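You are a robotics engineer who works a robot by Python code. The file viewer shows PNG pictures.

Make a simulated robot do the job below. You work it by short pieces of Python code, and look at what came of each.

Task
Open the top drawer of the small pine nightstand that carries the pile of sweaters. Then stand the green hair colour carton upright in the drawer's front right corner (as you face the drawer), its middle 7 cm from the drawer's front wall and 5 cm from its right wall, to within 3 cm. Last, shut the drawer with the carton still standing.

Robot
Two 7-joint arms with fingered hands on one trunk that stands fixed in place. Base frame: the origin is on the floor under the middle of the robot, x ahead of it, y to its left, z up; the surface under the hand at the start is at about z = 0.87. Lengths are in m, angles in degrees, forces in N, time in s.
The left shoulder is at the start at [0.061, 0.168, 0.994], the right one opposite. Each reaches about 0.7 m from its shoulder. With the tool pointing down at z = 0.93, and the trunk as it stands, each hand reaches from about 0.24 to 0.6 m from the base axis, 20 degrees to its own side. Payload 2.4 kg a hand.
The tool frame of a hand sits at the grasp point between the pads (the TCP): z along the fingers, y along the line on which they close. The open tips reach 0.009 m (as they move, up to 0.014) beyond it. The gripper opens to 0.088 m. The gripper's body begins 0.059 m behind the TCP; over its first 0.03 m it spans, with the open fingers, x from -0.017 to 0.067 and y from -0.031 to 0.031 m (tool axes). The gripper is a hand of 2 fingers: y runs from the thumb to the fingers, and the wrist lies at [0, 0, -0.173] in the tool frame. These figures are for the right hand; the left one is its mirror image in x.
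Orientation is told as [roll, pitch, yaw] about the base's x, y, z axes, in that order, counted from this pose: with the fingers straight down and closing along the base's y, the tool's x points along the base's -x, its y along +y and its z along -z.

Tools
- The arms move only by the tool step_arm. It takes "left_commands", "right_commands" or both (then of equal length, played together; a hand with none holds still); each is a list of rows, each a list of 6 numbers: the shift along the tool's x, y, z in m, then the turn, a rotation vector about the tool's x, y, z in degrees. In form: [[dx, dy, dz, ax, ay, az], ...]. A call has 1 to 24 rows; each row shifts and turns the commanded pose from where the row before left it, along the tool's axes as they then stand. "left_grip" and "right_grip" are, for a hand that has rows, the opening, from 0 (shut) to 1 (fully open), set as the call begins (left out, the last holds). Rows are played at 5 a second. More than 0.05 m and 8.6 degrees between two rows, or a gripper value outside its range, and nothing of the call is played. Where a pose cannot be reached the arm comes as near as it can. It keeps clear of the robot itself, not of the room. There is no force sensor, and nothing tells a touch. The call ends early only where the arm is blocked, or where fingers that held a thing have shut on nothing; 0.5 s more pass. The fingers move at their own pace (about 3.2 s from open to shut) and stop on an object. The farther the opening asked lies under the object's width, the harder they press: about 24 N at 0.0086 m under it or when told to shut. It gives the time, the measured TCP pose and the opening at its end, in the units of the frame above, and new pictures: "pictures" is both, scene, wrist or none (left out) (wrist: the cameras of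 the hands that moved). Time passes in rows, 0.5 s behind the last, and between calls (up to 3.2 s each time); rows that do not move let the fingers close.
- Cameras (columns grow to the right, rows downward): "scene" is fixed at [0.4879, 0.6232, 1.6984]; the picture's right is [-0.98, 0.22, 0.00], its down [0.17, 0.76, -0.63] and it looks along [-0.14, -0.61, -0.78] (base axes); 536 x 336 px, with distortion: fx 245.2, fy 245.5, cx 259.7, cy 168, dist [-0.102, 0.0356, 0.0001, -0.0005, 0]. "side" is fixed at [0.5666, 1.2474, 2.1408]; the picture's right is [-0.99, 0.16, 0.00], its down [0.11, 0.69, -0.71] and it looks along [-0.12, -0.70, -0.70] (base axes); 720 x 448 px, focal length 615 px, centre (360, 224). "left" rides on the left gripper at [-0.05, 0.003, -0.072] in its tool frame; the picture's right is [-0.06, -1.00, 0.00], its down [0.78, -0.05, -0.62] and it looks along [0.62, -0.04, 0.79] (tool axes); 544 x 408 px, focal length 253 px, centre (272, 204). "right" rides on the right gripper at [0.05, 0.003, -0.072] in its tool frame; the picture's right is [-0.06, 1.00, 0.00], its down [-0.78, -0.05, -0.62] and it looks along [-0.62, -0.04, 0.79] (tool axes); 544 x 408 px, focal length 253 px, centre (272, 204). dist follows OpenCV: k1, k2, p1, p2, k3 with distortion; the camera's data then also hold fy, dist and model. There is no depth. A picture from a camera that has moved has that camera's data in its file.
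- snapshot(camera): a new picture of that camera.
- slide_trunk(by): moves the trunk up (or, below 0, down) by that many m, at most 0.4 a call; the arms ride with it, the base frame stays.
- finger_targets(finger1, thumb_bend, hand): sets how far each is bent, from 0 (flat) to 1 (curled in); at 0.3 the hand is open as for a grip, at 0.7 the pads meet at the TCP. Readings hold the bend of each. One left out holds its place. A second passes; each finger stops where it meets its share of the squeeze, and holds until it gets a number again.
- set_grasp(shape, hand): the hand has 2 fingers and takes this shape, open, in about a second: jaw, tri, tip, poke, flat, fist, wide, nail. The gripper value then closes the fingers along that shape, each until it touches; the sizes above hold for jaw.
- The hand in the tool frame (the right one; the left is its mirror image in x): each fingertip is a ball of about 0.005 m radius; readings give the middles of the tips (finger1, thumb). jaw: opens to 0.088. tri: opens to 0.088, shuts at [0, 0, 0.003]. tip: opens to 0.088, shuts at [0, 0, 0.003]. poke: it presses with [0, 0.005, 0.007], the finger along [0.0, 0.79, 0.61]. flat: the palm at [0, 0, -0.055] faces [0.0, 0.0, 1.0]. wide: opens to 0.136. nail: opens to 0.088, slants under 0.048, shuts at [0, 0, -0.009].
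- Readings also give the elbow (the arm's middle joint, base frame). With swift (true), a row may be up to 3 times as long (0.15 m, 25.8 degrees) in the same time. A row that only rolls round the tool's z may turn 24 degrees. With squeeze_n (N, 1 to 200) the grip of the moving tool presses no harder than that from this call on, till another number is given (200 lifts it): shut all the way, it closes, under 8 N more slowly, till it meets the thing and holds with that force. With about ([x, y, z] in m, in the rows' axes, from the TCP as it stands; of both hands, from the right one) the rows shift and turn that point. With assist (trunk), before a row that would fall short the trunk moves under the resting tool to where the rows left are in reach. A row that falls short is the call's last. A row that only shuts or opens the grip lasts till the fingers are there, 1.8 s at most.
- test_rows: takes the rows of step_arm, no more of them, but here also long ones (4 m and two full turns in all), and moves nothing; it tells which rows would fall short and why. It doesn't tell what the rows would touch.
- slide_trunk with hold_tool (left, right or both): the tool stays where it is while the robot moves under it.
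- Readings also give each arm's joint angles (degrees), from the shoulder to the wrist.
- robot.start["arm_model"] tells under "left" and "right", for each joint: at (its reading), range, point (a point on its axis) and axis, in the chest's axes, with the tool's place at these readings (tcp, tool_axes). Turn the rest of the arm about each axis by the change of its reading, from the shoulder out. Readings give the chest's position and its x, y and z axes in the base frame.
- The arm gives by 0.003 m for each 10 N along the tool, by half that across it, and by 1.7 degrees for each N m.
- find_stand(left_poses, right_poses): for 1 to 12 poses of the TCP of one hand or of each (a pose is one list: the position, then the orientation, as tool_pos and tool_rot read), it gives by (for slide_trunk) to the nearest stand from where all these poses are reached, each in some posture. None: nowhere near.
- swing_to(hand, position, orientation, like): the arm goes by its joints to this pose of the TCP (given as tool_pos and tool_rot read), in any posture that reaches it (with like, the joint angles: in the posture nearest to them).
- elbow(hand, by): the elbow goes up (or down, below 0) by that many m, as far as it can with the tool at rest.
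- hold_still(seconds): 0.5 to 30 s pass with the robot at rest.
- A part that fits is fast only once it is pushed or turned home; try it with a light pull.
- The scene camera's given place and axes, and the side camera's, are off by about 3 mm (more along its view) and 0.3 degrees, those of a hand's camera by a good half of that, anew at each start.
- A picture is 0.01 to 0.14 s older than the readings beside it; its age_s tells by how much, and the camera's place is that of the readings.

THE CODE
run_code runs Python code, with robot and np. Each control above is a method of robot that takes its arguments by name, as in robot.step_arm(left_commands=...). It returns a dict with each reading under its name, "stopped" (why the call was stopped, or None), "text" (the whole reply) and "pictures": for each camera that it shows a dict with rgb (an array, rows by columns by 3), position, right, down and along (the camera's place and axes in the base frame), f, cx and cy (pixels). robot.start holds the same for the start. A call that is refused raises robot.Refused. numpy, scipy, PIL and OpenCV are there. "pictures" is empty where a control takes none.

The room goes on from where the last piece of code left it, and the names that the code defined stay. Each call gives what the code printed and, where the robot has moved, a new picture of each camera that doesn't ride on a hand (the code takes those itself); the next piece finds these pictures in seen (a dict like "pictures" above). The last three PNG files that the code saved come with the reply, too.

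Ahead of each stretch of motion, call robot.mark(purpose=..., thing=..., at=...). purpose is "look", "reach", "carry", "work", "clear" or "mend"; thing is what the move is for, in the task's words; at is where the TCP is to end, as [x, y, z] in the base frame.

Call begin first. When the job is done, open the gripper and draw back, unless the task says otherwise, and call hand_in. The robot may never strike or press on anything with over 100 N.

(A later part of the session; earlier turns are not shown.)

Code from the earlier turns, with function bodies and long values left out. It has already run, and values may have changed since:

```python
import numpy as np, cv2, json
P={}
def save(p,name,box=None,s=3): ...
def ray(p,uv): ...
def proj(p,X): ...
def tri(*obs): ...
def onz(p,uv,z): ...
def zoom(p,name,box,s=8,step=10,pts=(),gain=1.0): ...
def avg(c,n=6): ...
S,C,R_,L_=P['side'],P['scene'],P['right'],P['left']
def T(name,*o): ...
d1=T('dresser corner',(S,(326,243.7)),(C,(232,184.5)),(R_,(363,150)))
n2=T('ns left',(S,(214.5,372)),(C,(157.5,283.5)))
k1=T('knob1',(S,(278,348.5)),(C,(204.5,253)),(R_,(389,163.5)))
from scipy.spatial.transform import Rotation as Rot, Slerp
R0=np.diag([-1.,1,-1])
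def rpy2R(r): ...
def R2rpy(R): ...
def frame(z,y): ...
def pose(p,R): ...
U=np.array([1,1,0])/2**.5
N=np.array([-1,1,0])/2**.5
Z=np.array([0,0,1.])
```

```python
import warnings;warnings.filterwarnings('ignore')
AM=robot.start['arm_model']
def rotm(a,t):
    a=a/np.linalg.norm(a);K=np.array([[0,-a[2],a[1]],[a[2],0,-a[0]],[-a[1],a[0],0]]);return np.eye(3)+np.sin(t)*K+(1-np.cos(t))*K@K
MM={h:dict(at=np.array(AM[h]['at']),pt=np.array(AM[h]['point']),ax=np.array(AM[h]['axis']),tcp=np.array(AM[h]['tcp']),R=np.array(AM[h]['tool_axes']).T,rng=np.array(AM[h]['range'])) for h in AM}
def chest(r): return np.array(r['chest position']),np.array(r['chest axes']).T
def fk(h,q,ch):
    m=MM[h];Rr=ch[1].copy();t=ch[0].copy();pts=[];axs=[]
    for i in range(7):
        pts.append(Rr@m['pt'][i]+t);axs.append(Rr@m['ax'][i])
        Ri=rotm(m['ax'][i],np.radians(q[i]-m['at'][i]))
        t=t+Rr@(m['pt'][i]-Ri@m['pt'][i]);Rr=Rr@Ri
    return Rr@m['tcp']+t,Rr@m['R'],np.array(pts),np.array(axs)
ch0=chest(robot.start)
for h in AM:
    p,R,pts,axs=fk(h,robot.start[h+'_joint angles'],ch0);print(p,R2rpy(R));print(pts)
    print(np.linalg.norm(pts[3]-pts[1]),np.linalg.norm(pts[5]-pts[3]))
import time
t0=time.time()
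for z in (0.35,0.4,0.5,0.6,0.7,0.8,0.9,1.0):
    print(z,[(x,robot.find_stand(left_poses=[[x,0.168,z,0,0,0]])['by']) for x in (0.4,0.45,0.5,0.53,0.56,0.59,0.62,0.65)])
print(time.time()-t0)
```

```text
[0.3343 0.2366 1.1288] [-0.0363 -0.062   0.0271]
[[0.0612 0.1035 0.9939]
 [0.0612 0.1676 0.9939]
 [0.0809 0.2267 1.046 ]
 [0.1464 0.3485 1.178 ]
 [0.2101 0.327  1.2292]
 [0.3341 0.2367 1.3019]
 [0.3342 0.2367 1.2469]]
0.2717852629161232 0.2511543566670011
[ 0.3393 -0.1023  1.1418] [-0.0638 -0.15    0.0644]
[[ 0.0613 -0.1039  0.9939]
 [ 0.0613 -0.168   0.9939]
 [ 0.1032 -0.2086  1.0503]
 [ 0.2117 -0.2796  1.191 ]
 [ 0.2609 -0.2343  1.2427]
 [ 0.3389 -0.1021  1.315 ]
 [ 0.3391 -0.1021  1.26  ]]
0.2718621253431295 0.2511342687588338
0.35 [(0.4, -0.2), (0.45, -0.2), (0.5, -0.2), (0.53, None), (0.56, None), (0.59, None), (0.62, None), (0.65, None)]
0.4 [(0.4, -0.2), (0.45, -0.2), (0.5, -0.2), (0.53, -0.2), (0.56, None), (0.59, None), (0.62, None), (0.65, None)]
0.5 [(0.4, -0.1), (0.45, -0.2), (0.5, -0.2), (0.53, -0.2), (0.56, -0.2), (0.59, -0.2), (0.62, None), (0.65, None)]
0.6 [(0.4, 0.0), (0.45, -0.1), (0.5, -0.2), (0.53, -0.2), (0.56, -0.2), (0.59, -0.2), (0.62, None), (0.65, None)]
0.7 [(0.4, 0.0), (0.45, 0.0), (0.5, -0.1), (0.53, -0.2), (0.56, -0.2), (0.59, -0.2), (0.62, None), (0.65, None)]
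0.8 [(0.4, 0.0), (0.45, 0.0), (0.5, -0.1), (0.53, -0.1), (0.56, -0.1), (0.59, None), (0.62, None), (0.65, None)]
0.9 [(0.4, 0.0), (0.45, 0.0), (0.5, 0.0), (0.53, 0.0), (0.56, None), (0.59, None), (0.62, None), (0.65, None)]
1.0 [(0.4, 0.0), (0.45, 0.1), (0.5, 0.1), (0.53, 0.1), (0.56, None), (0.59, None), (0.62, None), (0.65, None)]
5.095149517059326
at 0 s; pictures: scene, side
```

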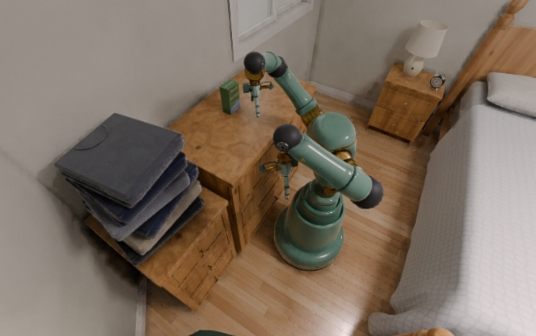

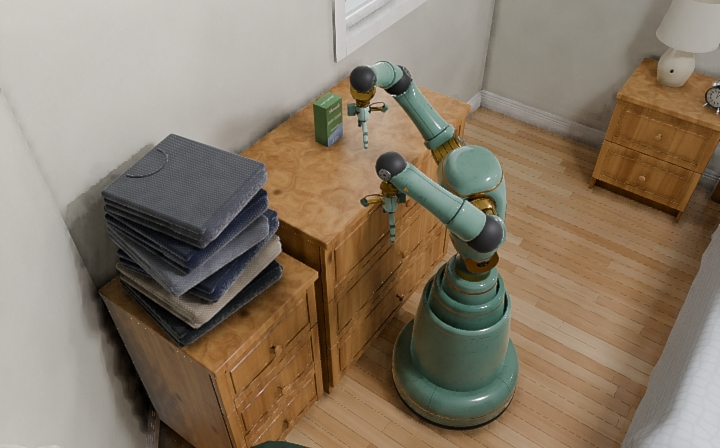

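```python
def ik(h,p,R,q0,ch,it=60,marg=1.0):
    q=np.array(q0,float);rng=MM[h]['rng']
    for k in range(it):
        pp,RR,pts,axs=fk(h,q,ch)
        e=np.r_[p-pp,0.3*Rot.from_matrix(R@RR.T).as_rotvec()]
        if np.linalg.norm(e)<2e-5:break
        J=np.vstack([np.cross(axs,pp-pts).T,0.3*axs.T])
        free=np.ones(7,bool)
        for _ in range(3):
            Jf=J*free
            dq=np.degrees(Jf.T@np.linalg.solve(Jf@Jf.T+1e-4*np.eye(6),e))
            bad=((q+dq<rng[:,0]+marg)&(dq<0))|((q+dq>rng[:,1]-marg)&(dq>0))
            if not (bad&free).any():break
            free&=~bad
        m=np.abs(dq).max()
        if m>10:dq*=10/m
        q=np.clip(q+dq,rng[:,0]-.5,rng[:,1]+.5)
    return q,np.linalg.norm(e)
def chby(by):
    a=np.radians(9.7-26*by);return np.array([0.045-0.12*by,0,0.9967+by]),rotm(np.array([0,1.,0]),a)
def cur(r,h): return np.array(r[h+'_tool_pos']),rpy2R(r[h+'_tool_rot'])
def rows_from(p0,R0_,poses):
    rows=[];p,R=p0,R0_
    for p1,R1 in poses:
        rows.append([float(a) for a in np.r_[R.T@(p1-p),Rot.from_matrix(R.T@R1).as_rotvec(degrees=True)]]);p,R=p1,R1
    return rows
def ease(n,a=0.25):
    t=(np.arange(n)+.5)/n;v=np.minimum(1,np.minimum(t,1-t)/a+0.1) if a else np.ones(n);return np.cumsum(v)/v.sum()
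def bez(pts,Ra,Rb,n,a=0.25,r0=0,r1=1):
    pts=np.array(pts,float)
    def B(t):
        q=pts.copy()
        while len(q)>1:q=q[:-1]*(1-t)+q[1:]*t
        return q[0]
    ts=np.linspace(0,1,200);c=np.array([B(t) for t in ts]);s=np.r_[0,np.cumsum(np.linalg.norm(np.diff(c,axis=0),axis=1)+1e-9)];s/=s[-1]
    rv=Rot.from_matrix(Ra.T@Rb).as_rotvec()
    return [(B(np.interp(e,s,ts)),Ra@Rot.from_rotvec(rv*np.clip((e-r0)/(r1-r0),0,1)).as_matrix()) for e in ease(n,a)]
def sim(h,q,poses,ch,show=True):
    out=[]
    for p,R in poses:
        q,e=ik(h,p,R,q,ch);pts=fk(h,q,ch)[2];out.append(q)
        if show:print(p.round(3),q.round(0),round(e,4),'elb',pts[3].round(3))
    return out
def knobR(t): return frame(-N*np.cos(np.radians(t))-Z*np.sin(np.radians(t)),U)
for by in (-0.1,-0.12,-0.14):
    ch=chby(by);sh=ch[0]+ch[1]@MM['left']['pt'][1]
    print(by,[(t,round(np.linalg.norm(k1-0.005*N-0.173*knobR(t)[:,2]-sh),3)) for t in (10,20,30,35,40,50)])
by=-0.12;ch=chby(by)
pL,RL=cur(robot.start,'left');pL=pL+by*Z
q,e=ik('left',pL,RL,robot.start['left_joint angles'],ch);print(q,e)
Rk=knobR(30)
ps=bez([pL,k1+0.14*N+0.1*Z,k1+0.07*N+0.02*Z],RL,Rk,14)+[(k1,Rk)]+[(k1+d*N,Rk) for d in (0.05,.1,.15,.2,.25)]
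qs=sim('left',q,ps,ch)
# green chair
for uv in [(420,105),(455,57),(544,62),(515,195)]:
    print([onz(R_,uv,z).round(2) for z in (0,0.2,0.45)])
print([onz(S,(275,440),z).round(2) for z in (0.45,0.6,0.75,0.9)],[onz(C,(208,330),z).round(2) for z in (0.45,0.6,0.75,0.9)])
```

```text
-0.1 [(10, np.float64(0.532)), (20, np.float64(0.523)), (30, np.float64(0.518)), (35, np.float64(0.517)), (40, np.float64(0.518)), (50, np.float64(0.523))]
-0.12 [(10, np.float64(0.521)), (20, np.float64(0.513)), (30, np.float64(0.509)), (35, np.float64(0.509)), (40, np.float64(0.51)), (50, np.float64(0.515))]
-0.14 [(10, np.float64(0.511)), (20, np.float64(0.503)), (30, np.float64(0.5)), (35, np.float64(0.501)), (40, np.float64(0.502)), (50, np.float64(0.509))]
[ 168.8      49.8326 -116.2019   90.5822  131.6616 -115.3     130.9141] 0.01403069226926952
[0.343 0.238 1.   ] [ 169.   51. -116.   91.  131. -115.  129.] 0.0041 elb [0.163 0.361 1.042]
[0.355 0.241 0.982] [ 167.   53. -116.   93.  128. -112.  127.] 0.0 elb [0.163 0.37  1.032]
[0.374 0.245 0.956] [ 165.   57. -116.   97.  123. -105.  123.] 0.0 elb [0.164 0.382 1.014]
[0.397 0.251 0.923] [ 161.   62. -117.  101.  118.  -96.  118.] 0.0 elb [0.165 0.395 0.993]
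[0.42  0.255 0.89 ] [ 156.   66. -118.  104.  113.  -87.  113.] 0.0 elb [0.165 0.404 0.972]
[0.443 0.259 0.856] [ 151.   69. -119.  105.  109.  -77.  107.] 0.0 elb [0.165 0.411 0.954]
[0.467 0.262 0.823] [ 145.   71. -121.  105.  106.  -66.  100.] 0.0 elb [0.167 0.415 0.938]
[0.49  0.264 0.79 ] [ 138.   71. -122.  102.  106.  -54.   92.] 0.0 elb [0.173 0.415 0.925]
[0.513 0.264 0.756] [ 130.   70. -122.   98.  110.  -43.   80.] 0.0 elb [0.185 0.413 0.913]
[0.536 0.263 0.723] [ 119.   67. -119.   91.  120.  -33.   64.] 0.0 elb [0.202 0.407 0.897]
[0.558 0.259 0.689] [ 105.   63. -110.   82.  133.  -29.   43.] 0.0 elb [0.221 0.397 0.87 ]
[0.576 0.252 0.662] [  93.   59. -100.   73.  144.  -29.   25.] 0.0 elb [0.236 0.384 0.84 ]
[0.587 0.245 0.645] [ 86.  55. -93.  67. 149. -31.  15.] 0.0 elb [0.246 0.372 0.819]
[0.592 0.241 0.638] [ 83.  53. -90.  63. 151. -32.  11.] 0.0 elb [0.25  0.366 0.81 ]
[0.641 0.191 0.618] [ 82.  34. -89.  41. 152. -36.   8.] 0.0 elb [0.299 0.298 0.789]
[0.606 0.227 0.618] [ 80.  47. -89.  56. 152. -33.   8.] 0.0 elb [0.266 0.345 0.795]
[0.57  0.262 0.618] [ 77.  56. -87.  65. 154. -33.   5.] 0.0 elb [0.233 0.377 0.801]
[0.535 0.297 0.618] [ 73.  65. -84.  70. 156. -35.   1.] 0.0 elb [0.2   0.4   0.807]
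[0.5   0.333 0.618] [ 69.  72. -82.  73. 161. -39.  -5.] 0.0 elb [0.169 0.416 0.815]
[0.464 0.368 0.618] [ 57.  78. -72.  73. 163. -44. -10.] 0.0 elb [0.141 0.426 0.82 ]
[array([0.7 , 0.56, 0.  ]), array([0.63, 0.46, 0.2 ]), array([0.55, 0.32, 0.45])]
[array([0.51, 0.65, 0.  ]), array([0.47, 0.53, 0.2 ]), array([0.43, 0.37, 0.45])]
[array([0.55, 1.03, 0.  ]), array([0.51, 0.85, 0.2 ]), array([0.46, 0.61, 0.45])]
[array([1.26, 1.28, 0.  ]), array([1.1 , 1.05, 0.2 ]), array([0.9 , 0.77, 0.45])]
[array([0.67, 0.39, 0.45]), array([0.67, 0.46, 0.6 ]), array([0.66, 0.54, 0.75]), array([0.65, 0.61, 0.9 ])] [array([0.69, 0.48, 0.45]), array([0.66, 0.5 , 0.6 ]), array([0.64, 0.51, 0.75]), array([0.62, 0.53, 0.9 ])]
at 0 s; pictures: none, as the robot has not moved
```

```python
zoom(P['right'],'a.png',(380,20,544,280),4,20,gain=1.8)
zoom(P['scene'],'b.png',(140,270,270,336),8,10,gain=1.6)
zoom(P['side'],'c.png',(220,400,340,448),9,10,gain=1.6)
```

```text
at 0 s; pictures: a.png, b.png, c.png
```

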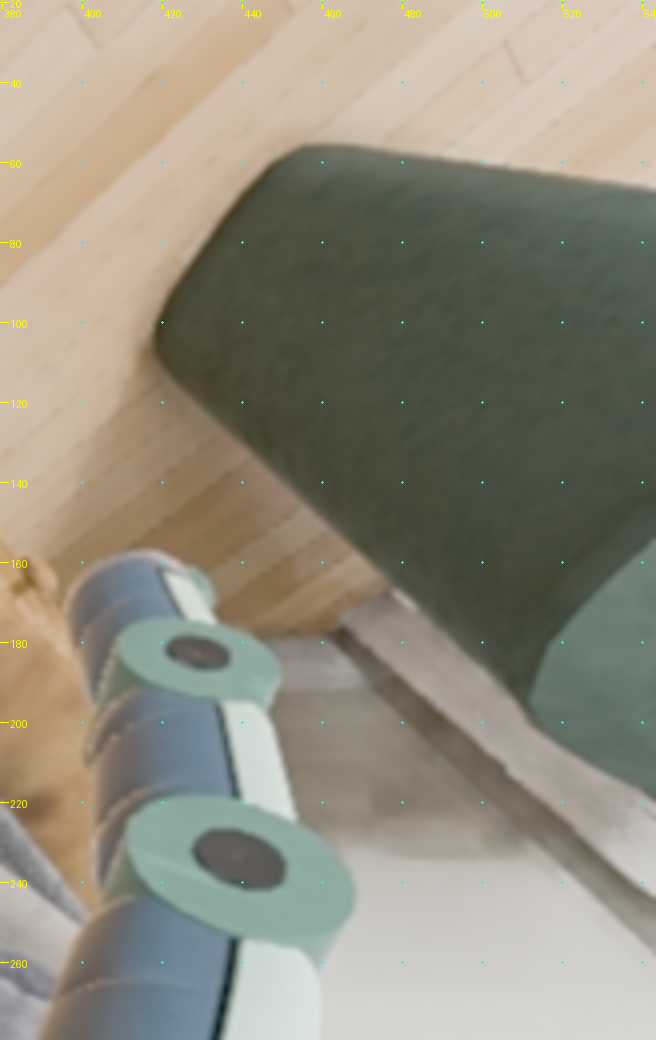

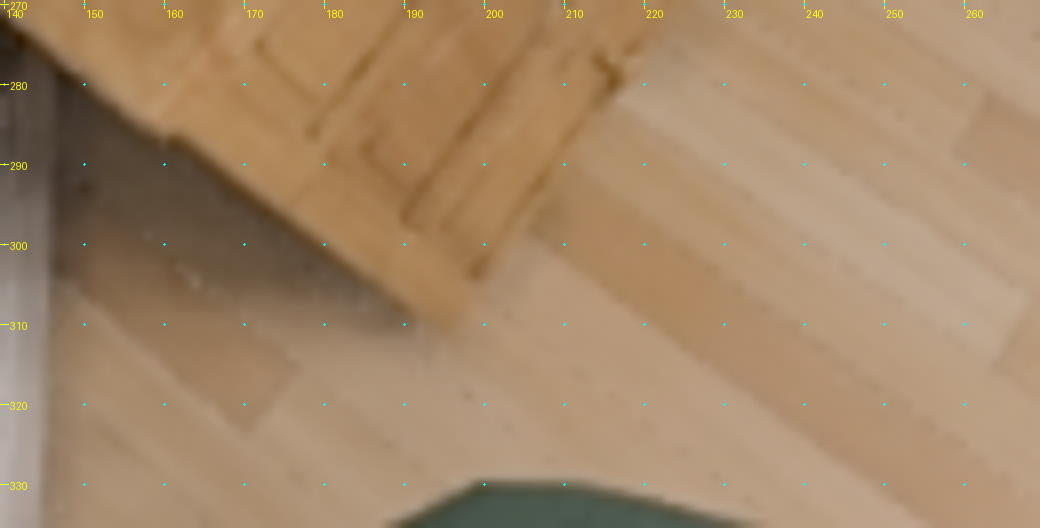

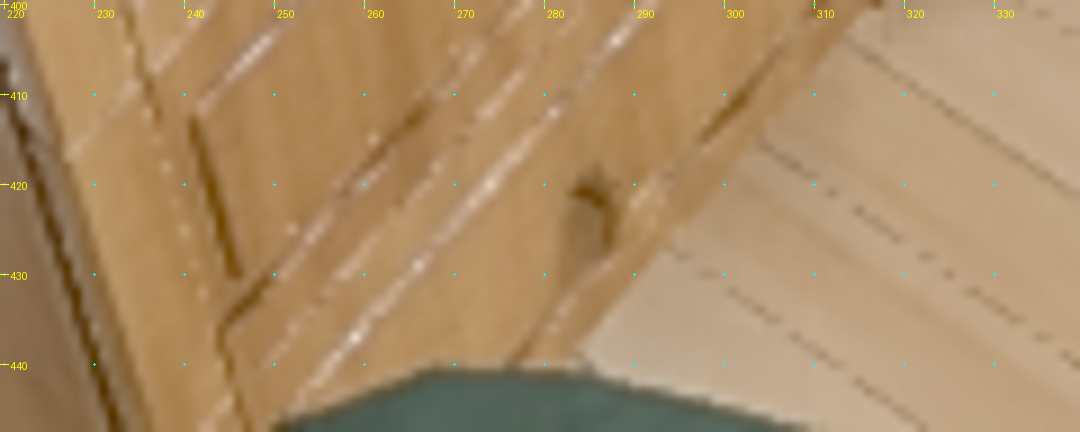

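```python
O=np.array([0.499,0.035,0])
def un(X): return np.array([(X-O)@U,(X-O)@N,X[2]])
def xyz(u,n,z): return O+u*U+n*N+z*Z
g1=T('g1',(S,(267,440.5)),(C,(199.5,329.7)),(R_,(511.5,198)));print(un(g1))
g2=T('g2',(S,(285,441)),(C,(211,329.7)),(R_,(516,180)));print(un(g2))
zg=(g1[2]+g2[2])/2
for p,uv in [(S,(249,447)),(S,(309,447)),(C,(188,335)),(C,(233,335)),(R_,(543,153)),(R_,(543,220))]: print(onz(p,uv,zg),un(onz(p,uv,zg)))
for uv in [(418,104),(455,56)]: print(onz(R_,uv,0.05),un(onz(R_,uv,0.05)))
print(un(T('sw top near',(S,(203,232)),(C,(130,196)))))
print(un(T('sw top right',(S,(264,164)),(C,(181,133)))))
print(un(T('sw bot right',(S,(281,267)),(C,(203,201)),(R_,(346,186)))))
print(un(k1),un(d1),un(n2))
```

```text
g1 [0.6917 0.4959 0.6882] [array([-5.2, -2.7]), array([-3.5, -0.5]), array([ 7.3, -9.5])]
[0.4621 0.1897 0.6882]
g2 [0.6507 0.4996 0.6711] [array([-6. , -1.1]), array([-2.7, -1.5]), array([ 8.1, -9.2])]
[0.4358 0.2213 0.6711]
[0.7249 0.5106 0.6796] [0.496  0.1766 0.6796]
[0.5782 0.5345 0.6796] [0.4092 0.2972 0.6796]
[0.7229 0.5074 0.6796] [0.4924 0.1757 0.6796]
[0.5659 0.5404 0.6796] [0.4047 0.31   0.6796]
[0.5988 0.5076 0.6796] [0.4047 0.2636 0.6796]
[0.8131 0.6312 0.6796] [0.6437 0.1995 0.6796]
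[0.6786 0.5273 0.05  ] [0.4751 0.2211 0.05  ]
[0.4978 0.6199 0.05  ] [0.4127 0.4144 0.05  ]
sw top near [0.7659 0.187  1.1212] [array([-0.2, -0.3]), array([0.3, 0.2])]
[ 0.2962 -0.0813  1.1212]
sw top right [ 0.6116 -0.023   1.1381] [array([-0.2, -0.5]), array([0.3, 0.4])]
[ 0.0386 -0.1207  1.1381]
sw bot right [0.5998 0.0302 0.7865] [array([0.9, 1.4]), array([1.3, 0. ]), array([-1.9,  4.2])]
[ 0.0679 -0.0747  0.7865]
[0.2109 0.0099 0.6176] [-0.0273  0.0151  0.8656] [ 0.4236 -0.0022  0.7627]
at 0 s; pictures: none, as the robot has not moved
```

```python
cc=np.array([0.397,-0.4605,0.87])
def sideR(t,yaw=45):
    a=np.radians(yaw);h=np.array([np.cos(a),np.sin(a),0]);return frame(h*np.cos(np.radians(t))-Z*np.sin(np.radians(t)),np.cross(Z,h))
def dres(X): # distance to dresser
    u,n,z=un(X);d=np.array([u+0.027,n-0.016,z-0.87]);return np.linalg.norm(np.maximum(d,0)) if d.max()>0 else d.max()
def clr(h,q,ch):
    p,R,pts,_=fk(h,q,ch);L=[pts[1],pts[3],pts[5]]
    return min(dres(a+(b-a)*t) for a,b in zip(L,L[1:]) for t in np.linspace(0,1,12))
def sim(h,q,poses,ch,every=1):
    out=[]
    for i,(p,R) in enumerate(poses):
        q,e=ik(h,p,R,q,ch);pts=fk(h,q,ch)[2];out.append(q)
        if i%every==0 or i==len(poses)-1:print(p.round(3),q.round(0),round(e,4),'elb',pts[3].round(3),'clr',round(clr(h,q,ch),3))
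    return out
by=-0.13;ch=chby(by)
pR,RR=cur(robot.start,'right');pR=pR+by*Z
q,e=ik('right',pR,RR,robot.start['right_joint angles'],ch)
Rg=sideR(20);g=cc-0.012*U+0.09*Z
pre=g-0.08*U+0.02*Z
ps=bez([pR,pre+0.16*N-0.0*U+0.05*Z,pre],RR,Rg,14)+[(g,Rg),(g+0.04*Z,Rg)]
qs=sim('right',q,ps,ch,2)
H=np.array([0.40,0.06,0.80])
print(un(H))
gh=H-0.012*U+0.09*Z
ps=bez([g+0.04*Z,np.array([0.40,0.06,1.02]),gh],Rg,Rg,14)
qs=sim('right',qs[-1],ps,ch,2)
q=np.array([69,72,-82,73,161,-39,-5.])
for yaw in (-135,45):
    Rh=rpy2R([0,0,yaw])
    ps=bez([k1+0.19*N,k1+0.27*N+0.15*Z,H+0.28*Z+0.1*U,H+0.135*Z],Rk,Rh,18)
    sim('left',q,ps,ch,2);print()
```

```text
[ 0.339 -0.11   1.011] [ 158.   33.  -95.   87.  136. -115.  -29.] 0.0 elb [ 0.218 -0.294  1.058] clr 0.095
[ 0.32  -0.161  1.014] [ 161.   47.  -92.   97.  132. -114.  -35.] 0.0 elb [ 0.187 -0.346  1.036] clr 0.085
[ 0.297 -0.238  1.016] [ 166.   65.  -90.  103.  127. -114.  -51.] 0.0 elb [ 0.14  -0.402  0.986] clr 0.065
[ 0.282 -0.317  1.015] [ 166.   81.  -86.  101.  122. -114.  -71.] 0.0082 elb [ 0.107 -0.431  0.926] clr 0.034
[ 0.279 -0.398  1.01 ] [ 168.   90.  -86.   88.  118. -114.  -97.] 0.0059 elb [ 0.087 -0.439  0.89 ] clr 0.012
[ 0.297 -0.475  0.997] [ 128.   89.  -50.   63.  118. -114. -126.] 0.0 elb [ 0.094 -0.438  0.891] clr 0.013
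[ 0.326 -0.519  0.983] [ 160.   79.  -96.   31.  126. -114. -152.] 0.0 elb [ 0.122 -0.428  0.928] clr 0.034
[ 0.389 -0.469  0.96 ] [ 167.   85. -120.   56.  141.  -92. -148.] 0.0 elb [ 0.11  -0.436  0.9  ] clr 0.017
[ 0.389 -0.469  1.   ] [ 167.   77. -119.   46.  143.  -96. -148.] 0.0 elb [ 0.125 -0.427  0.931] clr 0.036
[-0.0523  0.0877  0.8   ]
[ 0.389 -0.457  1.   ] [ 166.   80. -115.   53.  141.  -94. -143.] 0.0 elb [ 0.119 -0.43   0.921] clr 0.03
[ 0.39  -0.389  1.002] [ 168.   87. -111.   79.  135.  -82. -128.] 0.0 elb [ 0.102 -0.437  0.893] clr 0.013
[ 0.392 -0.287  1.002] [ 168.   89. -111.  103.  130.  -67. -110.] 0.0 elb [ 0.099 -0.438  0.888] clr 0.011
[ 0.394 -0.186  0.997] [ 167.   81. -112.  120.  121.  -50.  -90.] 0.0 elb [ 0.115 -0.432  0.918] clr 0.028
[ 0.395 -0.086  0.985] [ 167.   65. -116.  129.  102.  -35.  -61.] 0.0 elb [ 0.147 -0.404  0.98 ] clr 0.06
[0.395 0.01  0.953] [ 162.   44. -115.  133.   66.  -30.  -15.] 0.0 elb [ 0.195 -0.34   1.037] clr 0.085
[0.392 0.051 0.902] [ 149.   36. -110.  136.   43.  -41.    5.] 0.0 elb [ 0.247 -0.305  1.024] clr 0.077
[0.392 0.052 0.89 ] [ 146.   36. -110.  137.   39.  -43.    6.] 0.0 elb [ 0.255 -0.304  1.017] clr 0.073
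[0.504 0.328 0.625] [ 73.  73. -83.  75. 156. -39.  -1.] 0.0 elb [0.171 0.417 0.813] clr 0.376
[0.493 0.334 0.663] [ 81.  77. -85.  79. 146. -46.   6.] 0.0 elb [0.161 0.424 0.833] clr 0.376
[0.479 0.324 0.73 ] [ 94.  79. -84.  84. 131. -60.  15.] 0.0 elb [0.156 0.427 0.854] clr 0.376
[0.47  0.297 0.799] [106.  75. -80.  86. 121. -77.  21.] 0.0 elb [0.175 0.421 0.873] clr 0.376
[0.462 0.259 0.862] [116.  65. -77.  85. 117. -92.  24.] 0.0 elb [0.209 0.402 0.9  ] clr 0.35
[0.454 0.211 0.919] [ 125.   53.  -76.   80.  116. -104.   23.] 0.0 elb [0.246 0.366 0.938] clr 0.327
[0.442 0.153 0.962] [ 132.   39.  -77.   74.  116. -113.   22.] 0.0 elb [0.274 0.315 0.979] clr 0.307
[0.42  0.089 0.967] [ 137.   28.  -82.   76.  120. -114.   21.] 0.0 elb [0.282 0.271 1.007] clr 0.278
[0.403 0.063 0.941] [ 136.   26.  -83.   84.  120. -112.   22.] 0.0 elb [0.289 0.261 1.005] clr 0.252
[0.4   0.06  0.935] [ 135.   26.  -83.   85.  119. -112.   22.] 0.0 elb [0.29  0.26  1.003] clr 0.246

[0.504 0.328 0.625] [ 73.  73. -84.  77. 157. -37.   2.] 0.0 elb [0.168 0.419 0.814] clr 0.376
[0.493 0.334 0.663] [ 84.  80. -89.  87. 142. -33.  25.] 0.0 elb [0.145 0.429 0.84 ] clr 0.376
[0.479 0.324 0.73 ] [ 99.  86. -89. 101. 110. -41.  73.] 0.0 elb [0.123 0.435 0.86 ] clr 0.376
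[0.47  0.297 0.799] [109.  82. -83. 108.  96. -62. 107.] 0.0 elb [0.139 0.432 0.874] clr 0.342
[0.462 0.259 0.862] [120.  71. -79. 107.  94. -83. 131.] 0.0 elb [0.184 0.414 0.901] clr 0.313
[0.454 0.211 0.919] [ 128.   56.  -78.   98.   98. -100.  151.] 0.0 elb [0.232 0.375 0.944] clr 0.301
[0.442 0.153 0.962] [ 135.   39.  -79.   86.  105. -111.  168.] 0.0 elb [0.265 0.318 0.988] clr 0.299
[0.42  0.089 0.967] [ 165.   21. -127.   80.  142.  -92.  170.] 0.0 elb [0.212 0.245 1.086] clr 0.284
[0.403 0.063 0.941] [ 165.   13. -136.   77.  153.  -91.  170.] 0.0215 elb [0.218 0.208 1.092] clr 0.253
[0.4   0.06  0.935] [ 165.   11. -138.   77.  155.  -90.  170.] 0.0249 elb [0.219 0.202 1.092] clr 0.245
at 0 s; pictures: none, as the robot has not moved
```

```python
pR,RR=cur(robot.start,'right');pL,RL=cur(robot.start,'left')
qR=robot.start['right_joint angles'];qL=robot.start['left_joint angles']
H=np.array([0.41,0.07,0.92])
print('--- radial, wide')
t=20
Rg=sideR(t,-45);g=cc+0.010*N+0.075*Z;pre=g+0.06*N+0.02*Z
Rh=sideR(t,45);gh=H-0.010*U+0.075*Z
psR=bez([pR,pre+0.08*N+0.04*Z,pre],RR,Rg,10,0)+[(g,Rg),(g+0.04*Z,Rg)]+bez([g+0.04*Z,[0.5,-0.2,1.0],gh],Rg,Rh,10,0)
sim('right',qR,psR,ch0)
RLh=knobR(80)
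psL=[(pL,RL)]*len(psR)+[(H+0.2*Z,RLh),(H+0.135*Z,RLh)]
print(robot.test_rows(right_commands=rows_from(pR,RR,psR+[psR[-1]]*2),left_commands=rows_from(pL,RL,psL))['text'])
print('--- along U, narrow')
Rg=sideR(t,45);g=cc-0.012*U+0.085*Z;pre=g-0.07*U+0.02*Z
Rh=sideR(t,20);gh=H-0.012*U+0.085*Z
psR=bez([pR,pre+0.16*N+0.05*Z,pre],RR,Rg,10,0)+[(g,Rg),(g+0.04*Z,Rg)]+bez([g+0.04*Z,[0.5,-0.2,1.0],gh],Rg,Rh,10,0)
sim('right',qR,psR,ch0)
print(robot.test_rows(right_commands=rows_from(pR,RR,psR))['text'])
```

```text
--- radial, wide
[ 0.336 -0.133  1.124] [ 155.   38.  -98.   93.  129. -112.  -27.] 0.0 elb [ 0.195 -0.311  1.182] clr 0.193
[ 0.331 -0.164  1.107] [ 158.   45. -100.  104.  123. -110.  -24.] 0.0 elb [ 0.176 -0.341  1.169] clr 0.192
[ 0.326 -0.196  1.09 ] [ 160.   53. -102.  114.  116. -109.  -20.] 0.0 elb [ 0.158 -0.367  1.152] clr 0.189
[ 0.322 -0.228  1.072] [ 162.   60. -104.  122.  108. -109.  -17.] 0.0 elb [ 0.14  -0.39   1.129] clr 0.185
[ 0.319 -0.259  1.055] [ 163.   68. -106.  131.   99. -109.  -16.] 0.0 elb [ 0.124 -0.41   1.101] clr 0.178
[ 0.318 -0.291  1.037] [ 163.   77. -108.  137.   87. -110.  -16.] 0.0 elb [ 0.108 -0.426  1.067] clr 0.166
[ 0.319 -0.323  1.019] [ 162.   86. -111.  143.   74. -111.  -18.] 0.0 elb [ 0.09  -0.436  1.028] clr 0.147
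[ 0.322 -0.354  1.001] [ 162.   94. -117.  143.   59. -107.  -22.] 0.0124 elb [ 0.075 -0.44   0.993] clr 0.123
[ 0.331 -0.384  0.983] [ 162.  102. -124.  143.   41. -102.  -25.] 0.0146 elb [ 0.059 -0.437  0.956] clr 0.086
[ 0.348 -0.411  0.965] [ 157.  107. -130.  143.   23.  -95.  -21.] 0.0023 elb [ 0.044 -0.432  0.933] clr 0.063
[ 0.39  -0.453  0.945] [ 156.  104. -136.  129.   20.  -81.  -19.] 0.0 elb [ 0.051 -0.435  0.943] clr 0.073
[ 0.39  -0.453  0.985] [ 159.  101. -131.  128.   27.  -85.  -23.] 0.0 elb [ 0.061 -0.437  0.957] clr 0.087
[ 0.409 -0.404  0.988] [ 159.   96. -134.  132.   30.  -82.  -19.] 0.0 elb [ 0.074 -0.439  0.978] clr 0.108
[ 0.425 -0.354  0.99 ] [ 159.   89. -136.  135.   33.  -78.  -15.] 0.0 elb [ 0.09  -0.438  1.005] clr 0.132
[ 0.437 -0.302  0.992] [ 158.   81. -136.  137.   35.  -73.  -10.] 0.0 elb [ 0.109 -0.433  1.034] clr 0.148
[ 0.445 -0.25   0.994] [ 156.   74. -135.  138.   36.  -67.   -4.] 0.0 elb [ 0.13  -0.422  1.062] clr 0.161
[ 0.448 -0.197  0.995] [ 153.   66. -133.  139.   36.  -62.    0.] 0.0 elb [ 0.152 -0.407  1.086] clr 0.17
[ 0.447 -0.144  0.996] [ 150.   59. -130.  139.   36.  -57.    4.] 0.0 elb [ 0.175 -0.388  1.105] clr 0.176
[ 0.442 -0.091  0.996] [ 147.   52. -126.  139.   34.  -53.    7.] 0.0 elb [ 0.198 -0.367  1.12 ] clr 0.18
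[ 0.433 -0.039  0.996] [ 144.   45. -122.  137.   33.  -49.    9.] 0.0 elb [ 0.219 -0.342  1.13 ] clr 0.183
[0.42  0.013 0.996] [ 142.   38. -119.  135.   31.  -45.   11.] 0.0 elb [ 0.239 -0.315  1.137] clr 0.185
[0.403 0.063 0.995] [ 139.   31. -115.  132.   29.  -41.   12.] 0.0 elb [ 0.258 -0.286  1.14 ] clr 0.186
right hand would fall short: row 8, 9, 10 (row 8: joint 4 at its end (1 is at the shoulder); short by 0.024 m and 6.0 degrees; another posture of the arm reaches the last pose; with assist the robot looks for a place from which the rows are in reach)
left fingertips at the last pose, as now bent (base frame): [[0.445, 0.105, 1.053], [0.375, 0.035, 1.053]]
right fingertips at the last pose, as now bent (base frame): [[0.37, 0.099, 0.994], [0.439, 0.029, 0.994]]
--- along U, narrow
[ 0.327 -0.143  1.125] [ 154.   43.  -95.   95.  131. -111.  -34.] 0.0 elb [ 0.189 -0.332  1.169] clr 0.192
[ 0.314 -0.185  1.109] [ 155.   56.  -93.  106.  127. -108.  -39.] 0.0 elb [ 0.161 -0.377  1.136] clr 0.186
[ 0.302 -0.227  1.093] [ 155.   69.  -91.  114.  123. -106.  -48.] 0.0 elb [ 0.13  -0.411  1.093] clr 0.175
[ 0.293 -0.27   1.076] [ 155.   82.  -90.  117.  120. -105.  -60.] 0.0 elb [ 0.097 -0.432  1.046] clr 0.156
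[ 0.286 -0.313  1.059] [ 155.   94.  -89.  117.  117. -104.  -75.] 0.0 elb [ 0.066 -0.44   1.001] clr 0.129
[ 0.283 -0.357  1.042] [ 155.  103.  -91.  113.  116. -102.  -91.] 0.0 elb [ 0.042 -0.438  0.965] clr 0.095
[ 0.286 -0.4    1.024] [ 155.  109.  -94.  104.  116. -100. -108.] 0.0 elb [ 0.028 -0.433  0.942] clr 0.072
[ 0.295 -0.443  1.007] [ 156.  110.  -99.   92.  118.  -98. -126.] 0.0 elb [ 0.027 -0.431  0.935] clr 0.065
[ 0.312 -0.483  0.99 ] [ 157.  107. -107.   75.  124.  -96. -144.] 0.0 elb [ 0.04  -0.435  0.945] clr 0.075
[ 0.339 -0.518  0.975] [ 158.   95. -126.   50.  142.  -96. -167.] 0.0 elb [ 0.073 -0.439  0.982] clr 0.112
[ 0.389 -0.469  0.955] [ 156.   96. -133.   65.  147.  -79. -165.] 0.0 elb [ 0.072 -0.439  0.976] clr 0.106
[ 0.389 -0.469  0.995] [ 158.   93. -129.   64.  145.  -82. -159.] 0.0 elb [ 0.079 -0.439  0.989] clr 0.119
[ 0.408 -0.418  0.996] [ 158.   98. -127.   82.  138.  -70. -148.] 0.0 elb [ 0.068 -0.439  0.973] clr 0.103
[ 0.424 -0.366  0.997] [ 157.   98. -126.   96.  132.  -57. -137.] 0.0 elb [ 0.065 -0.439  0.97 ] clr 0.1
[ 0.436 -0.313  0.998] [ 154.   96. -127.  108.  123.  -45. -123.] 0.0 elb [ 0.07  -0.439  0.978] clr 0.108
[ 0.444 -0.259  0.999] [ 152.   92. -127.  118.  109.  -35. -103.] 0.0 elb [ 0.083 -0.439  0.995] clr 0.125
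[ 0.447 -0.205  1.   ] [ 150.   84. -128.  126.   84.  -29.  -72.] 0.0 elb [ 0.107 -0.435  1.022] clr 0.142
[ 0.447 -0.151  1.001] [ 146.   73. -125.  132.   56.  -31.  -36.] 0.0 elb [ 0.141 -0.421  1.055] clr 0.158
[ 0.442 -0.096  1.002] [ 140.   62. -118.  136.   41.  -42.  -12.] 0.0 elb [ 0.183 -0.394  1.083] clr 0.167
[ 0.432 -0.043  1.003] [ 137.   48. -113.  137.   37.  -55.    2.] 0.0 elb [ 0.226 -0.351  1.109] clr 0.176
[0.419 0.01  1.004] [ 136.   33. -108.  136.   39.  -67.   12.] 0.0 elb [ 0.259 -0.294  1.132] clr 0.184
[0.402 0.062 1.005] [ 136.   19. -104.  131.   43.  -76.   19.] 0.0 elb [ 0.277 -0.229  1.148] clr 0.19
every row is in reach
right fingertips at the last pose, as now bent (base frame): [[0.388, 0.108, 1.004], [0.42, 0.016, 1.004]]
at 0 s; pictures: scene, side
```

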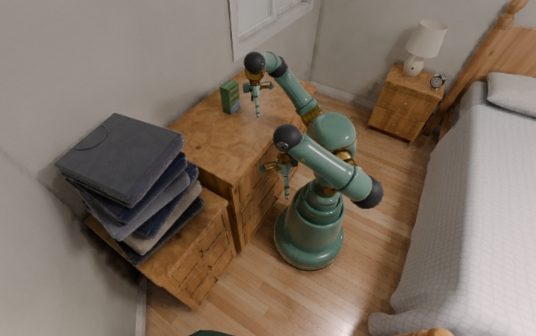

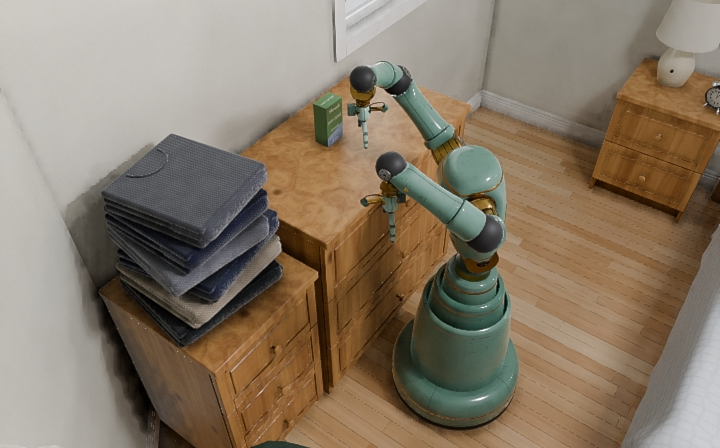

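```python
def handpts(h,p,R,op=0.055):
    s=1 if h=='right' else -1
    L=[[x,y,z] for x in (-.012,.012) for y in (-op,op) for z in (0.009,-0.03,-0.06)]+[[s*x,y,z] for x in (-0.04,0.067) for y in (-.03,.03) for z in (-0.06,-0.1)]
    return p+np.array(L)@R.T
def dbox(X,lo,hi):
    q=un(X);d=np.maximum(np.array(lo)-q,q-np.array(hi));return np.linalg.norm(np.maximum(d,0)) if d.max()>0 else d.max()
c_=un(cc);print(c_)
lo,hi=c_-[.041,.0275,0],c_+[.041,.0275,.157]
Rg=sideR(30,45);g=cc-0.018*U+0.08*Z;pre=g-0.065*U+0.04*Z
psR=bez([pR,xyz(-0.40,-0.12,1.14),xyz(-0.53,-0.25,1.10),pre],RR,Rg,18)
qs=sim('right',qR,psR+[(g,Rg),(g+0.05*Z,Rg)],ch0)
print([round(min(dbox(X,lo,hi) for X in handpts('right',p,R)),3) for p,R in psR])
rows=rows_from(pR,RR,psR+[(g,Rg)])
print(np.linalg.norm(np.array(rows)[:,:3],axis=1).max(),np.linalg.norm(np.array(rows)[:,3:],axis=1).max())
r=robot.test_rows(right_commands=rows);print(r)
```

```text
[-0.4225 -0.2782  0.87  ]
[ 0.341 -0.108  1.141] [ 153.   31.  -97.   82.  134. -115.  -32.] 0.0 elb [ 0.211 -0.285  1.189] clr 0.194
[ 0.339 -0.122  1.141] [ 153.   35.  -96.   85.  133. -114.  -34.] 0.0 elb [ 0.204 -0.299  1.184] clr 0.194
[ 0.335 -0.144  1.14 ] [ 154.   40.  -96.   89.  131. -114.  -37.] 0.0 elb [ 0.194 -0.32   1.176] clr 0.193
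[ 0.331 -0.174  1.139] [ 155.   46.  -95.   92.  129. -114.  -41.] 0.0 elb [ 0.18  -0.345  1.163] clr 0.191
[ 0.326 -0.207  1.137] [ 156.   54.  -93.   95.  126. -114.  -48.] 0.0 elb [ 0.164 -0.37   1.144] clr 0.187
[ 0.322 -0.24   1.135] [ 156.   61.  -92.   97.  123. -114.  -55.] 0.0 elb [ 0.148 -0.391  1.123] clr 0.183
[ 0.318 -0.274  1.131] [ 157.   67.  -92.   97.  120. -114.  -63.] 0.0 elb [ 0.132 -0.407  1.102] clr 0.178
[ 0.315 -0.307  1.127] [ 157.   73.  -91.   96.  118. -114.  -72.] 0.0 elb [ 0.117 -0.419  1.081] clr 0.171
[ 0.313 -0.34   1.121] [ 157.   79.  -90.   94.  116. -114.  -82.] 0.0 elb [ 0.105 -0.428  1.061] clr 0.163
[ 0.311 -0.373  1.113] [ 156.   83.  -90.   90.  114. -113.  -92.] 0.0 elb [ 0.094 -0.433  1.044] clr 0.155
[ 0.311 -0.405  1.103] [ 156.   87.  -90.   85.  113. -112. -103.] 0.0 elb [ 0.086 -0.436  1.03 ] clr 0.148
[ 0.312 -0.437  1.091] [ 155.   89.  -90.   79.  113. -111. -114.] 0.0 elb [ 0.08  -0.438  1.02 ] clr 0.142
[ 0.314 -0.466  1.075] [ 153.   91.  -92.   71.  114. -109. -126.] 0.0 elb [ 0.077 -0.439  1.013] clr 0.138
[ 0.319 -0.492  1.054] [ 151.   91.  -94.   63.  116. -107. -138.] 0.0 elb [ 0.076 -0.439  1.009] clr 0.135
[ 0.325 -0.509  1.03 ] [ 148.   91.  -98.   56.  121. -105. -148.] 0.0 elb [ 0.078 -0.439  1.007] clr 0.133
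[ 0.332 -0.516  1.01 ] [ 145.   91. -101.   52.  126. -102. -156.] 0.0 elb [ 0.08  -0.439  1.005] clr 0.132
[ 0.336 -0.519  0.997] [ 143.   91. -104.   50.  130. -100. -161.] 0.0 elb [ 0.081 -0.439  1.003] clr 0.13
[ 0.338 -0.519  0.99 ] [ 142.   91. -105.   50.  133.  -99. -163.] 0.0 elb [ 0.081 -0.439  1.002] clr 0.13
[ 0.384 -0.473  0.95 ] [ 136.   94. -113.   66.  139.  -82. -161.] 0.0 elb [ 0.075 -0.439  0.99 ] clr 0.12
[ 0.384 -0.473  1.   ] [ 140.   90. -107.   62.  136.  -88. -155.] 0.0 elb [ 0.087 -0.438  1.005] clr 0.132
[np.float64(0.275), np.float64(0.263), np.float64(0.244), np.float64(0.22), np.float64(0.193), np.float64(0.167), np.float64(0.144), np.float64(0.124), np.float64(0.102), np.float64(0.081), np.float64(0.061), np.float64(0.047), np.float64(0.043), np.float64(0.039), np.float64(0.036), np.float64(0.039), np.float64(0.04), np.float64(0.039)]
0.07632168761236874 5.133677261807156
{'stopped': None, 'text': 'every row is in reach\nright fingertips at the last pose, as now bent (base frame): [[0.351, -0.437, 0.948], [0.42, -0.507, 0.948]]', 'every row is in reach': '', 'right fingertips at the last pose, as now bent (base frame)': [[0.351, -0.437, 0.948], [0.42, -0.507, 0.948]], 'pictures': {}}
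at 0 s; pictures: scene, side
```

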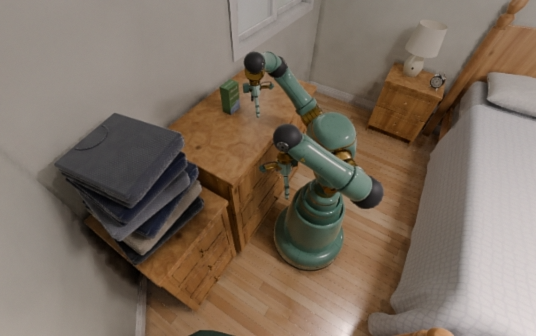

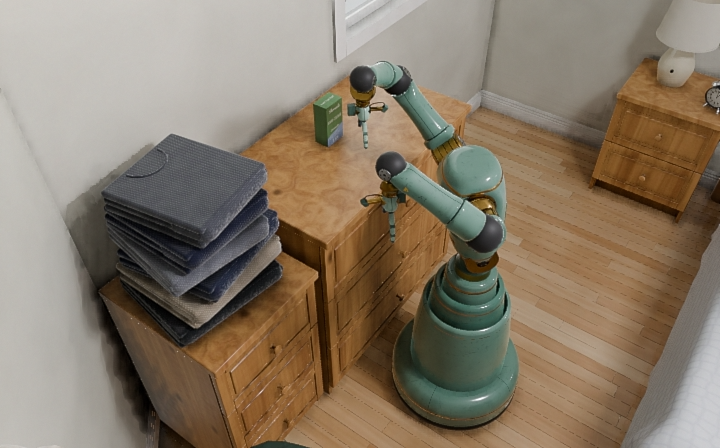

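```python
CMD={'left':cur(robot.start,'left'),'right':cur(robot.start,'right')}
def brief(r):
    print('stopped:',r['stopped'])
    for k in r:
        if any(s in k for s in ('tool_','opening','joint','elbow','chest','trunk','clock')):print(k,r[k])
    known=set(robot.start.keys())
    for k in r:
        if k not in known: print('>>',k,r[k])
def go(left=None,right=None,**kw):
    global last
    a={}
    if left: a['left_commands']=rows_from(*CMD['left'],left)
    if right: a['right_commands']=rows_from(*CMD['right'],right)
    r=robot.step_arm(**a,**kw)
    if left: CMD['left']=left[-1]
    if right: CMD['right']=right[-1]
    last=r;brief(r)
    for h,ps in (('left',left),('right',right)):
        if ps:
            p,R=cur(r,h);print(h,'err',p-ps[-1][0],Rot.from_matrix(R@ps[-1][1].T).as_rotvec(degrees=True))
    return r
robot.mark(purpose='reach',thing='green hair colour carton',at=[float(a) for a in g])
r=go(right=psR[:12])
R1=avg('right',3)
def boxpts(c,a=.041,b=.0275,h=.157): return [c+i*a*U+j*b*N+k*h*Z for i in(-1,1) for j in(-1,1) for k in(0,1)]
zoom(R1,'a.png',(0,0,544,408),2,40,pts=boxpts(cc))
```

```text
stopped: None
clock 3.7
left_tool_pos [0.3376, 0.237, 1.128]
left_tool_rot [0.0, 0.2, 0.0]
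left_opening 0.088
left_joint angles [168.7, 46.5, -122.2, 86.1, 132.9, -115.3, 126.0]
left_elbow [0.1483, 0.3482, 1.1803]
right_tool_pos [0.3114, -0.437, 1.0915]
right_tool_rot [6.7, -42.7, 27.5]
right_opening 0.0878
right_joint angles [146.6, 89.3, -81.3, 79.4, 112.5, -111.3, -113.3]
right_elbow [0.0755, -0.4354, 1.0204]
right joints allow a turn about the tool's z of [280.0, -50.0]
trunk travel left (down, up) [-0.226, 0.624]
chest position [0.0448, -0.0013, 0.9971]
chest axes [[0.9859, 0.0001, -0.1672], [0.0, 1.0, 0.0008], [0.1672, -0.0008, 0.9859]]
>> right joints allow a turn about the tool's z of [280.0, -50.0]
right err [-0.0003 -0.0004  0.0007] [-0.0039 -0.0768 -0.2622]
at 4 s; pictures: scene, side, a.png
```

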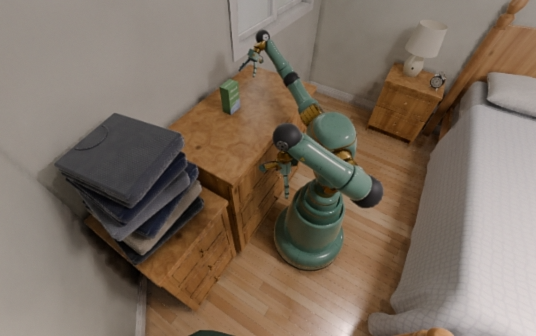

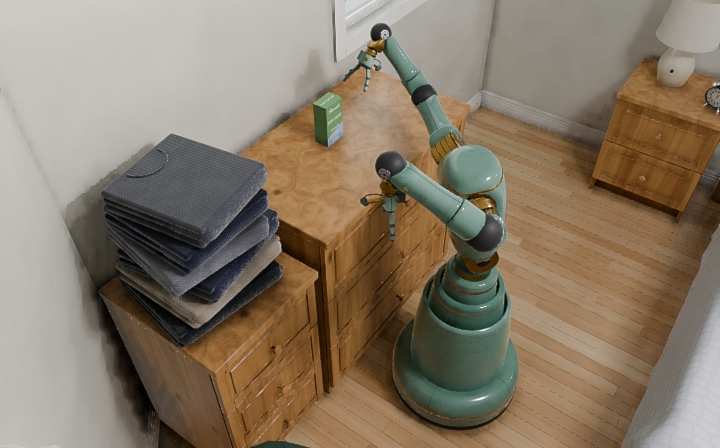

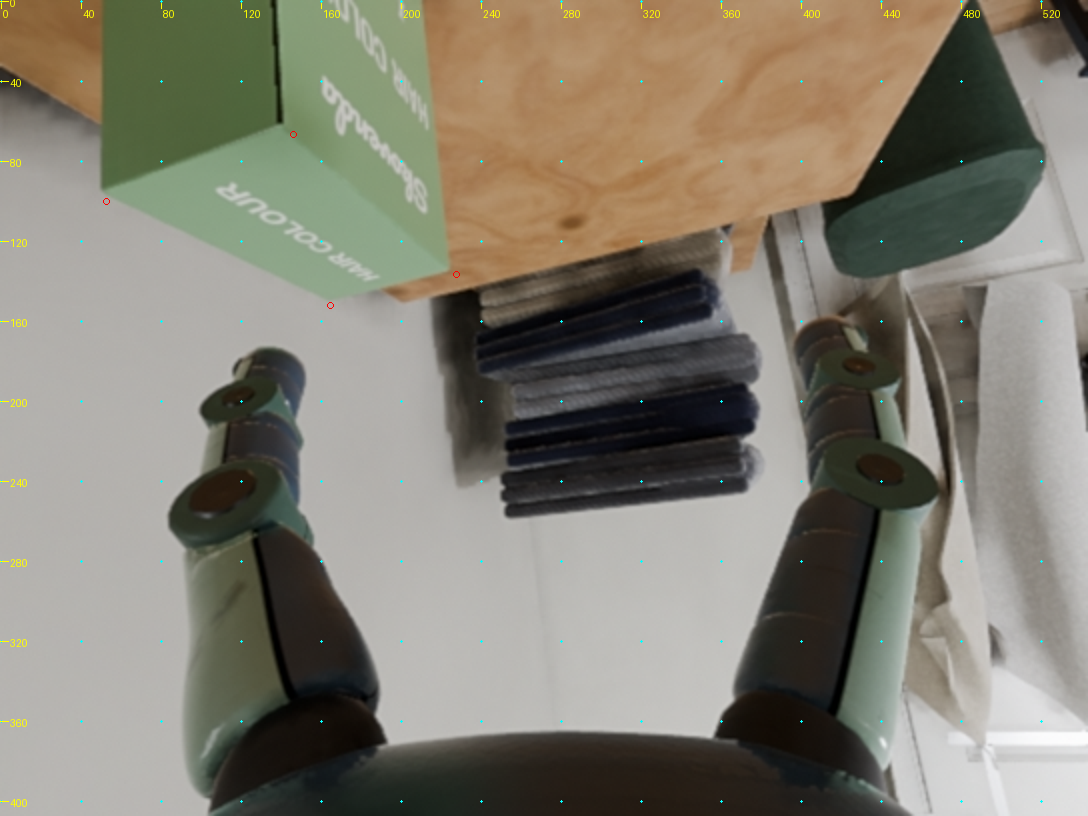

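```python
from scipy.optimize import least_squares
obs=[(R1,(50.5,93.5),(-1,-1,1),1),(R1,(140.5,61.5),(-1,1,1),1),(R1,(224,133),(1,1,1),1),(R1,(163.5,149),(1,-1,1),1),
(R_,(51.8,127.5),(1,1,0),1),(R_,(42,154.5),(1,-1,0),1),
(S,(327.8,146.5),(1,1,0),1),(S,(315,141),(1,-1,0),1),(S,(343,135.3),(-1,1,0),1),(S,(325.6,108.3),(1,1,1),1),(S,(312.6,103.3),(1,-1,1),1),(S,(341.3,96.8),(-1,1,1),1),(S,(328.4,91.6),(-1,-1,1),1)]
def res(x):
    a=np.radians(x[3]);u=np.array([np.cos(a),np.sin(a),0]);n=np.cross(Z,u)
    e=[(proj(p,x[:3]+s[0]*x[4]/2*u+s[1]*x[5]/2*n+s[2]*x[6]*Z)-uv+(x[7:9] if p is S else 0))*(2 if p is S else 1) for p,uv,s,w in obs]
    return np.r_[np.concatenate(e),x[7:9]*0.4]
f=least_squares(res,[.397,-.46,.87,45,.082,.055,.157,0,0]);print(f.x,f.fun.round(1));CB=f.x
for z in (0.64,0.66,0.68,0.70):
    print(z,[un(onz(R1,uv,z))[:2].round(3) for uv in [(414,112),(425,103),(465,86),(505,75),(520,78)]])
    print('   ',[un(onz(p,uv,z))[:2].round(3) for p,uv in [(S,(267,440.5)),(C,(199.5,329.7)),(S,(285,441)),(C,(211,329.7)),(S,(309,447)),(C,(233,335))]])
```

```text
[ 0.3989 -0.4618  0.8696 44.9573  0.0828  0.0539  0.1536  0.7979 -0.9067] [-0.1  0.4  0.2 -0.5  0.1  0.3 -0.1 -0.2 -0.3  0.6  0.1 -0.1 -0.3  0.7  0.4  0.4 -1.2 -0.7  0.5  0.3  0.3 -0.7  0.2  0.1  0.1 -0.   0.3 -0.4]
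0.64 [array([0.584, 0.193]), array([0.521, 0.217]), array([0.458, 0.329]), array([0.448, 0.446]), array([0.501, 0.519])]
    [array([0.445, 0.185]), array([0.459, 0.191]), array([0.419, 0.223]), array([0.435, 0.227]), array([0.396, 0.283]), array([0.405, 0.306])]
0.66 [array([0.536, 0.177]), array([0.476, 0.2  ]), array([0.415, 0.308]), array([0.406, 0.42 ]), array([0.456, 0.489])]
    [array([0.451, 0.193]), array([0.458, 0.195]), array([0.426, 0.231]), array([0.435, 0.23 ]), array([0.403, 0.29 ]), array([0.405, 0.308])]
0.68 [array([0.488, 0.161]), array([0.43 , 0.183]), array([0.372, 0.286]), array([0.364, 0.393]), array([0.412, 0.459])]
    [array([0.457, 0.202]), array([0.457, 0.199]), array([0.432, 0.239]), array([0.434, 0.234]), array([0.409, 0.297]), array([0.405, 0.31 ])]
0.7 [array([0.44 , 0.145]), array([0.385, 0.166]), array([0.33 , 0.264]), array([0.321, 0.366]), array([0.367, 0.43 ])]
    [array([0.464, 0.21 ]), array([0.456, 0.204]), array([0.439, 0.247]), array([0.434, 0.238]), array([0.416, 0.304]), array([0.405, 0.312])]
at 4 s; pictures: none, as the robot has not moved
```

```python
cc=np.array([0.3989,-0.4618,0.87]);c_=un(cc);lo,hi=c_-[.0415,.027,0],c_+[.0415,.027,.154]
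g=cc-0.018*U+0.08*Z
p0,R0c=CMD['right']
ps=bez([p0,xyz(-0.515,-0.265,1.055),g-0.095*U+0.035*Z,g-0.06*U+0.02*Z,g],R0c,Rg,13,0.3,0,0.7)
sim('right',last['right_joint angles'],ps,chest(last))
print([round(float(min(dbox(X,lo,hi) for X in handpts('right',p,R,0.044))),3) for p,R in ps])
print([un(p).round(3) for p,R in ps])
rows=rows_from(p0,R0c,ps);print(np.linalg.norm(np.array(rows)[:,:3],axis=1).max(),np.linalg.norm(np.array(rows)[:,3:],axis=1).max())
t=robot.test_rows(right_commands=rows)['text'];print(t)
m=min(min(dbox(X,lo,hi) for X in handpts('right',p,R,0.044)) for p,R in ps)
if 'every row' in t and m>0.005:
    r=go(right=ps)
    R2=avg('right',2);zoom(R2,'a.png',(0,0,544,408),2,40,pts=boxpts(cc,.0415,.027,.154)+boxpts(cc,.0415,.027,.08))
    zoom(avg('side',3),'b.png',(280,40,460,180),6,20)
```

```text
[ 0.312 -0.441  1.089] [ 146.   89.  -82.   78.  113. -111. -115.] 0.0 elb [ 0.079 -0.44   1.018] clr 0.141
[ 0.313 -0.451  1.084] [ 145.   90.  -82.   76.  113. -110. -119.] 0.0 elb [ 0.078 -0.44   1.017] clr 0.14
[ 0.315 -0.465  1.075] [ 145.   90.  -83.   72.  113. -109. -124.] 0.0 elb [ 0.077 -0.44   1.014] clr 0.138
[ 0.317 -0.482  1.062] [ 143.   91.  -85.   67.  115. -108. -132.] 0.0 elb [ 0.075 -0.441  1.011] clr 0.136
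[ 0.32  -0.498  1.046] [ 142.   92.  -87.   63.  117. -106. -140.] 0.0 elb [ 0.074 -0.441  1.008] clr 0.134
[ 0.323 -0.51   1.028] [ 139.   92.  -89.   58.  120. -104. -147.] 0.0 elb [ 0.074 -0.441  1.005] clr 0.132
[ 0.328 -0.518  1.008] [ 137.   92.  -93.   54.  125. -102. -154.] 0.0 elb [ 0.075 -0.441  1.002] clr 0.13
[ 0.337 -0.518  0.988] [ 134.   93.  -97.   53.  131.  -98. -161.] 0.0 elb [ 0.075 -0.441  0.999] clr 0.128
[ 0.35  -0.509  0.972] [ 131.   93. -101.   56.  136.  -93. -163.] 0.0 elb [ 0.074 -0.441  0.996] clr 0.125
[ 0.365 -0.496  0.961] [ 129.   93. -103.   60.  138.  -88. -163.] 0.0 elb [ 0.073 -0.441  0.994] clr 0.124
[ 0.376 -0.485  0.955] [ 128.   93. -104.   63.  139.  -84. -162.] 0.0 elb [ 0.074 -0.441  0.993] clr 0.123
[ 0.383 -0.478  0.952] [ 128.   93. -105.   65.  140.  -82. -162.] 0.0 elb [ 0.075 -0.441  0.993] clr 0.123
[ 0.386 -0.475  0.95 ] [ 128.   93. -106.   65.  140.  -81. -162.] 0.0 elb [ 0.076 -0.441  0.993] clr 0.123
[0.05, 0.047, 0.044, 0.043, 0.038, 0.036, 0.037, 0.031, 0.02, 0.017, 0.017, 0.014, 0.009]
[array([-0.469, -0.205,  1.089]), array([-0.475, -0.212,  1.084]), array([-0.483, -0.223,  1.075]), array([-0.494, -0.237,  1.062]), array([-0.503, -0.25 ,  1.046]), array([-0.51 , -0.261,  1.028]), array([-0.512, -0.27 ,  1.008]), array([-0.505, -0.276,  0.988]), array([-0.49 , -0.279,  0.972]), array([-0.47 , -0.28 ,  0.961]), array([-0.455, -0.28 ,  0.955]), array([-0.445, -0.281,  0.952]), array([-0.44 , -0.281,  0.95 ])]
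0.022238642951334816 3.094056183042756
every row is in reach
right fingertips at the last pose, as now bent (base frame): [[0.353, -0.438, 0.948], [0.422, -0.509, 0.948]]
stopped: None
clock 6.7
left_tool_pos [0.3377, 0.2368, 1.1281]
left_tool_rot [0.0, 0.2, 0.0]
left_opening 0.088
left_joint angles [168.7, 46.6, -122.2, 86.1, 132.9, -115.3, 126.0]
left_elbow [0.1483, 0.3482, 1.1803]
right_tool_pos [0.3857, -0.4749, 0.9492]
right_tool_rot [0.3, -60.1, 44.7]
right_opening 0.0878
right_joint angles [123.5, 93.4, -101.2, 65.3, 140.5, -81.6, -162.1]
right_elbow [0.0702, -0.4409, 0.9956]
right joints allow a turn about the tool's z of [330.0, -10.0]
trunk travel left (down, up) [-0.226, 0.624]
chest position [0.045, -0.0015, 0.9971]
chest axes [[0.9859, 0.0001, -0.1673], [0.0, 1.0, 0.001], [0.1673, -0.001, 0.9859]]
>> right joints allow a turn about the tool's z of [330.0, -10.0]
right err [-0.0005 -0.0004 -0.0008] [ 0.1767  0.0347 -0.0401]
at 7 s; pictures: scene, side, a.png, b.png
```

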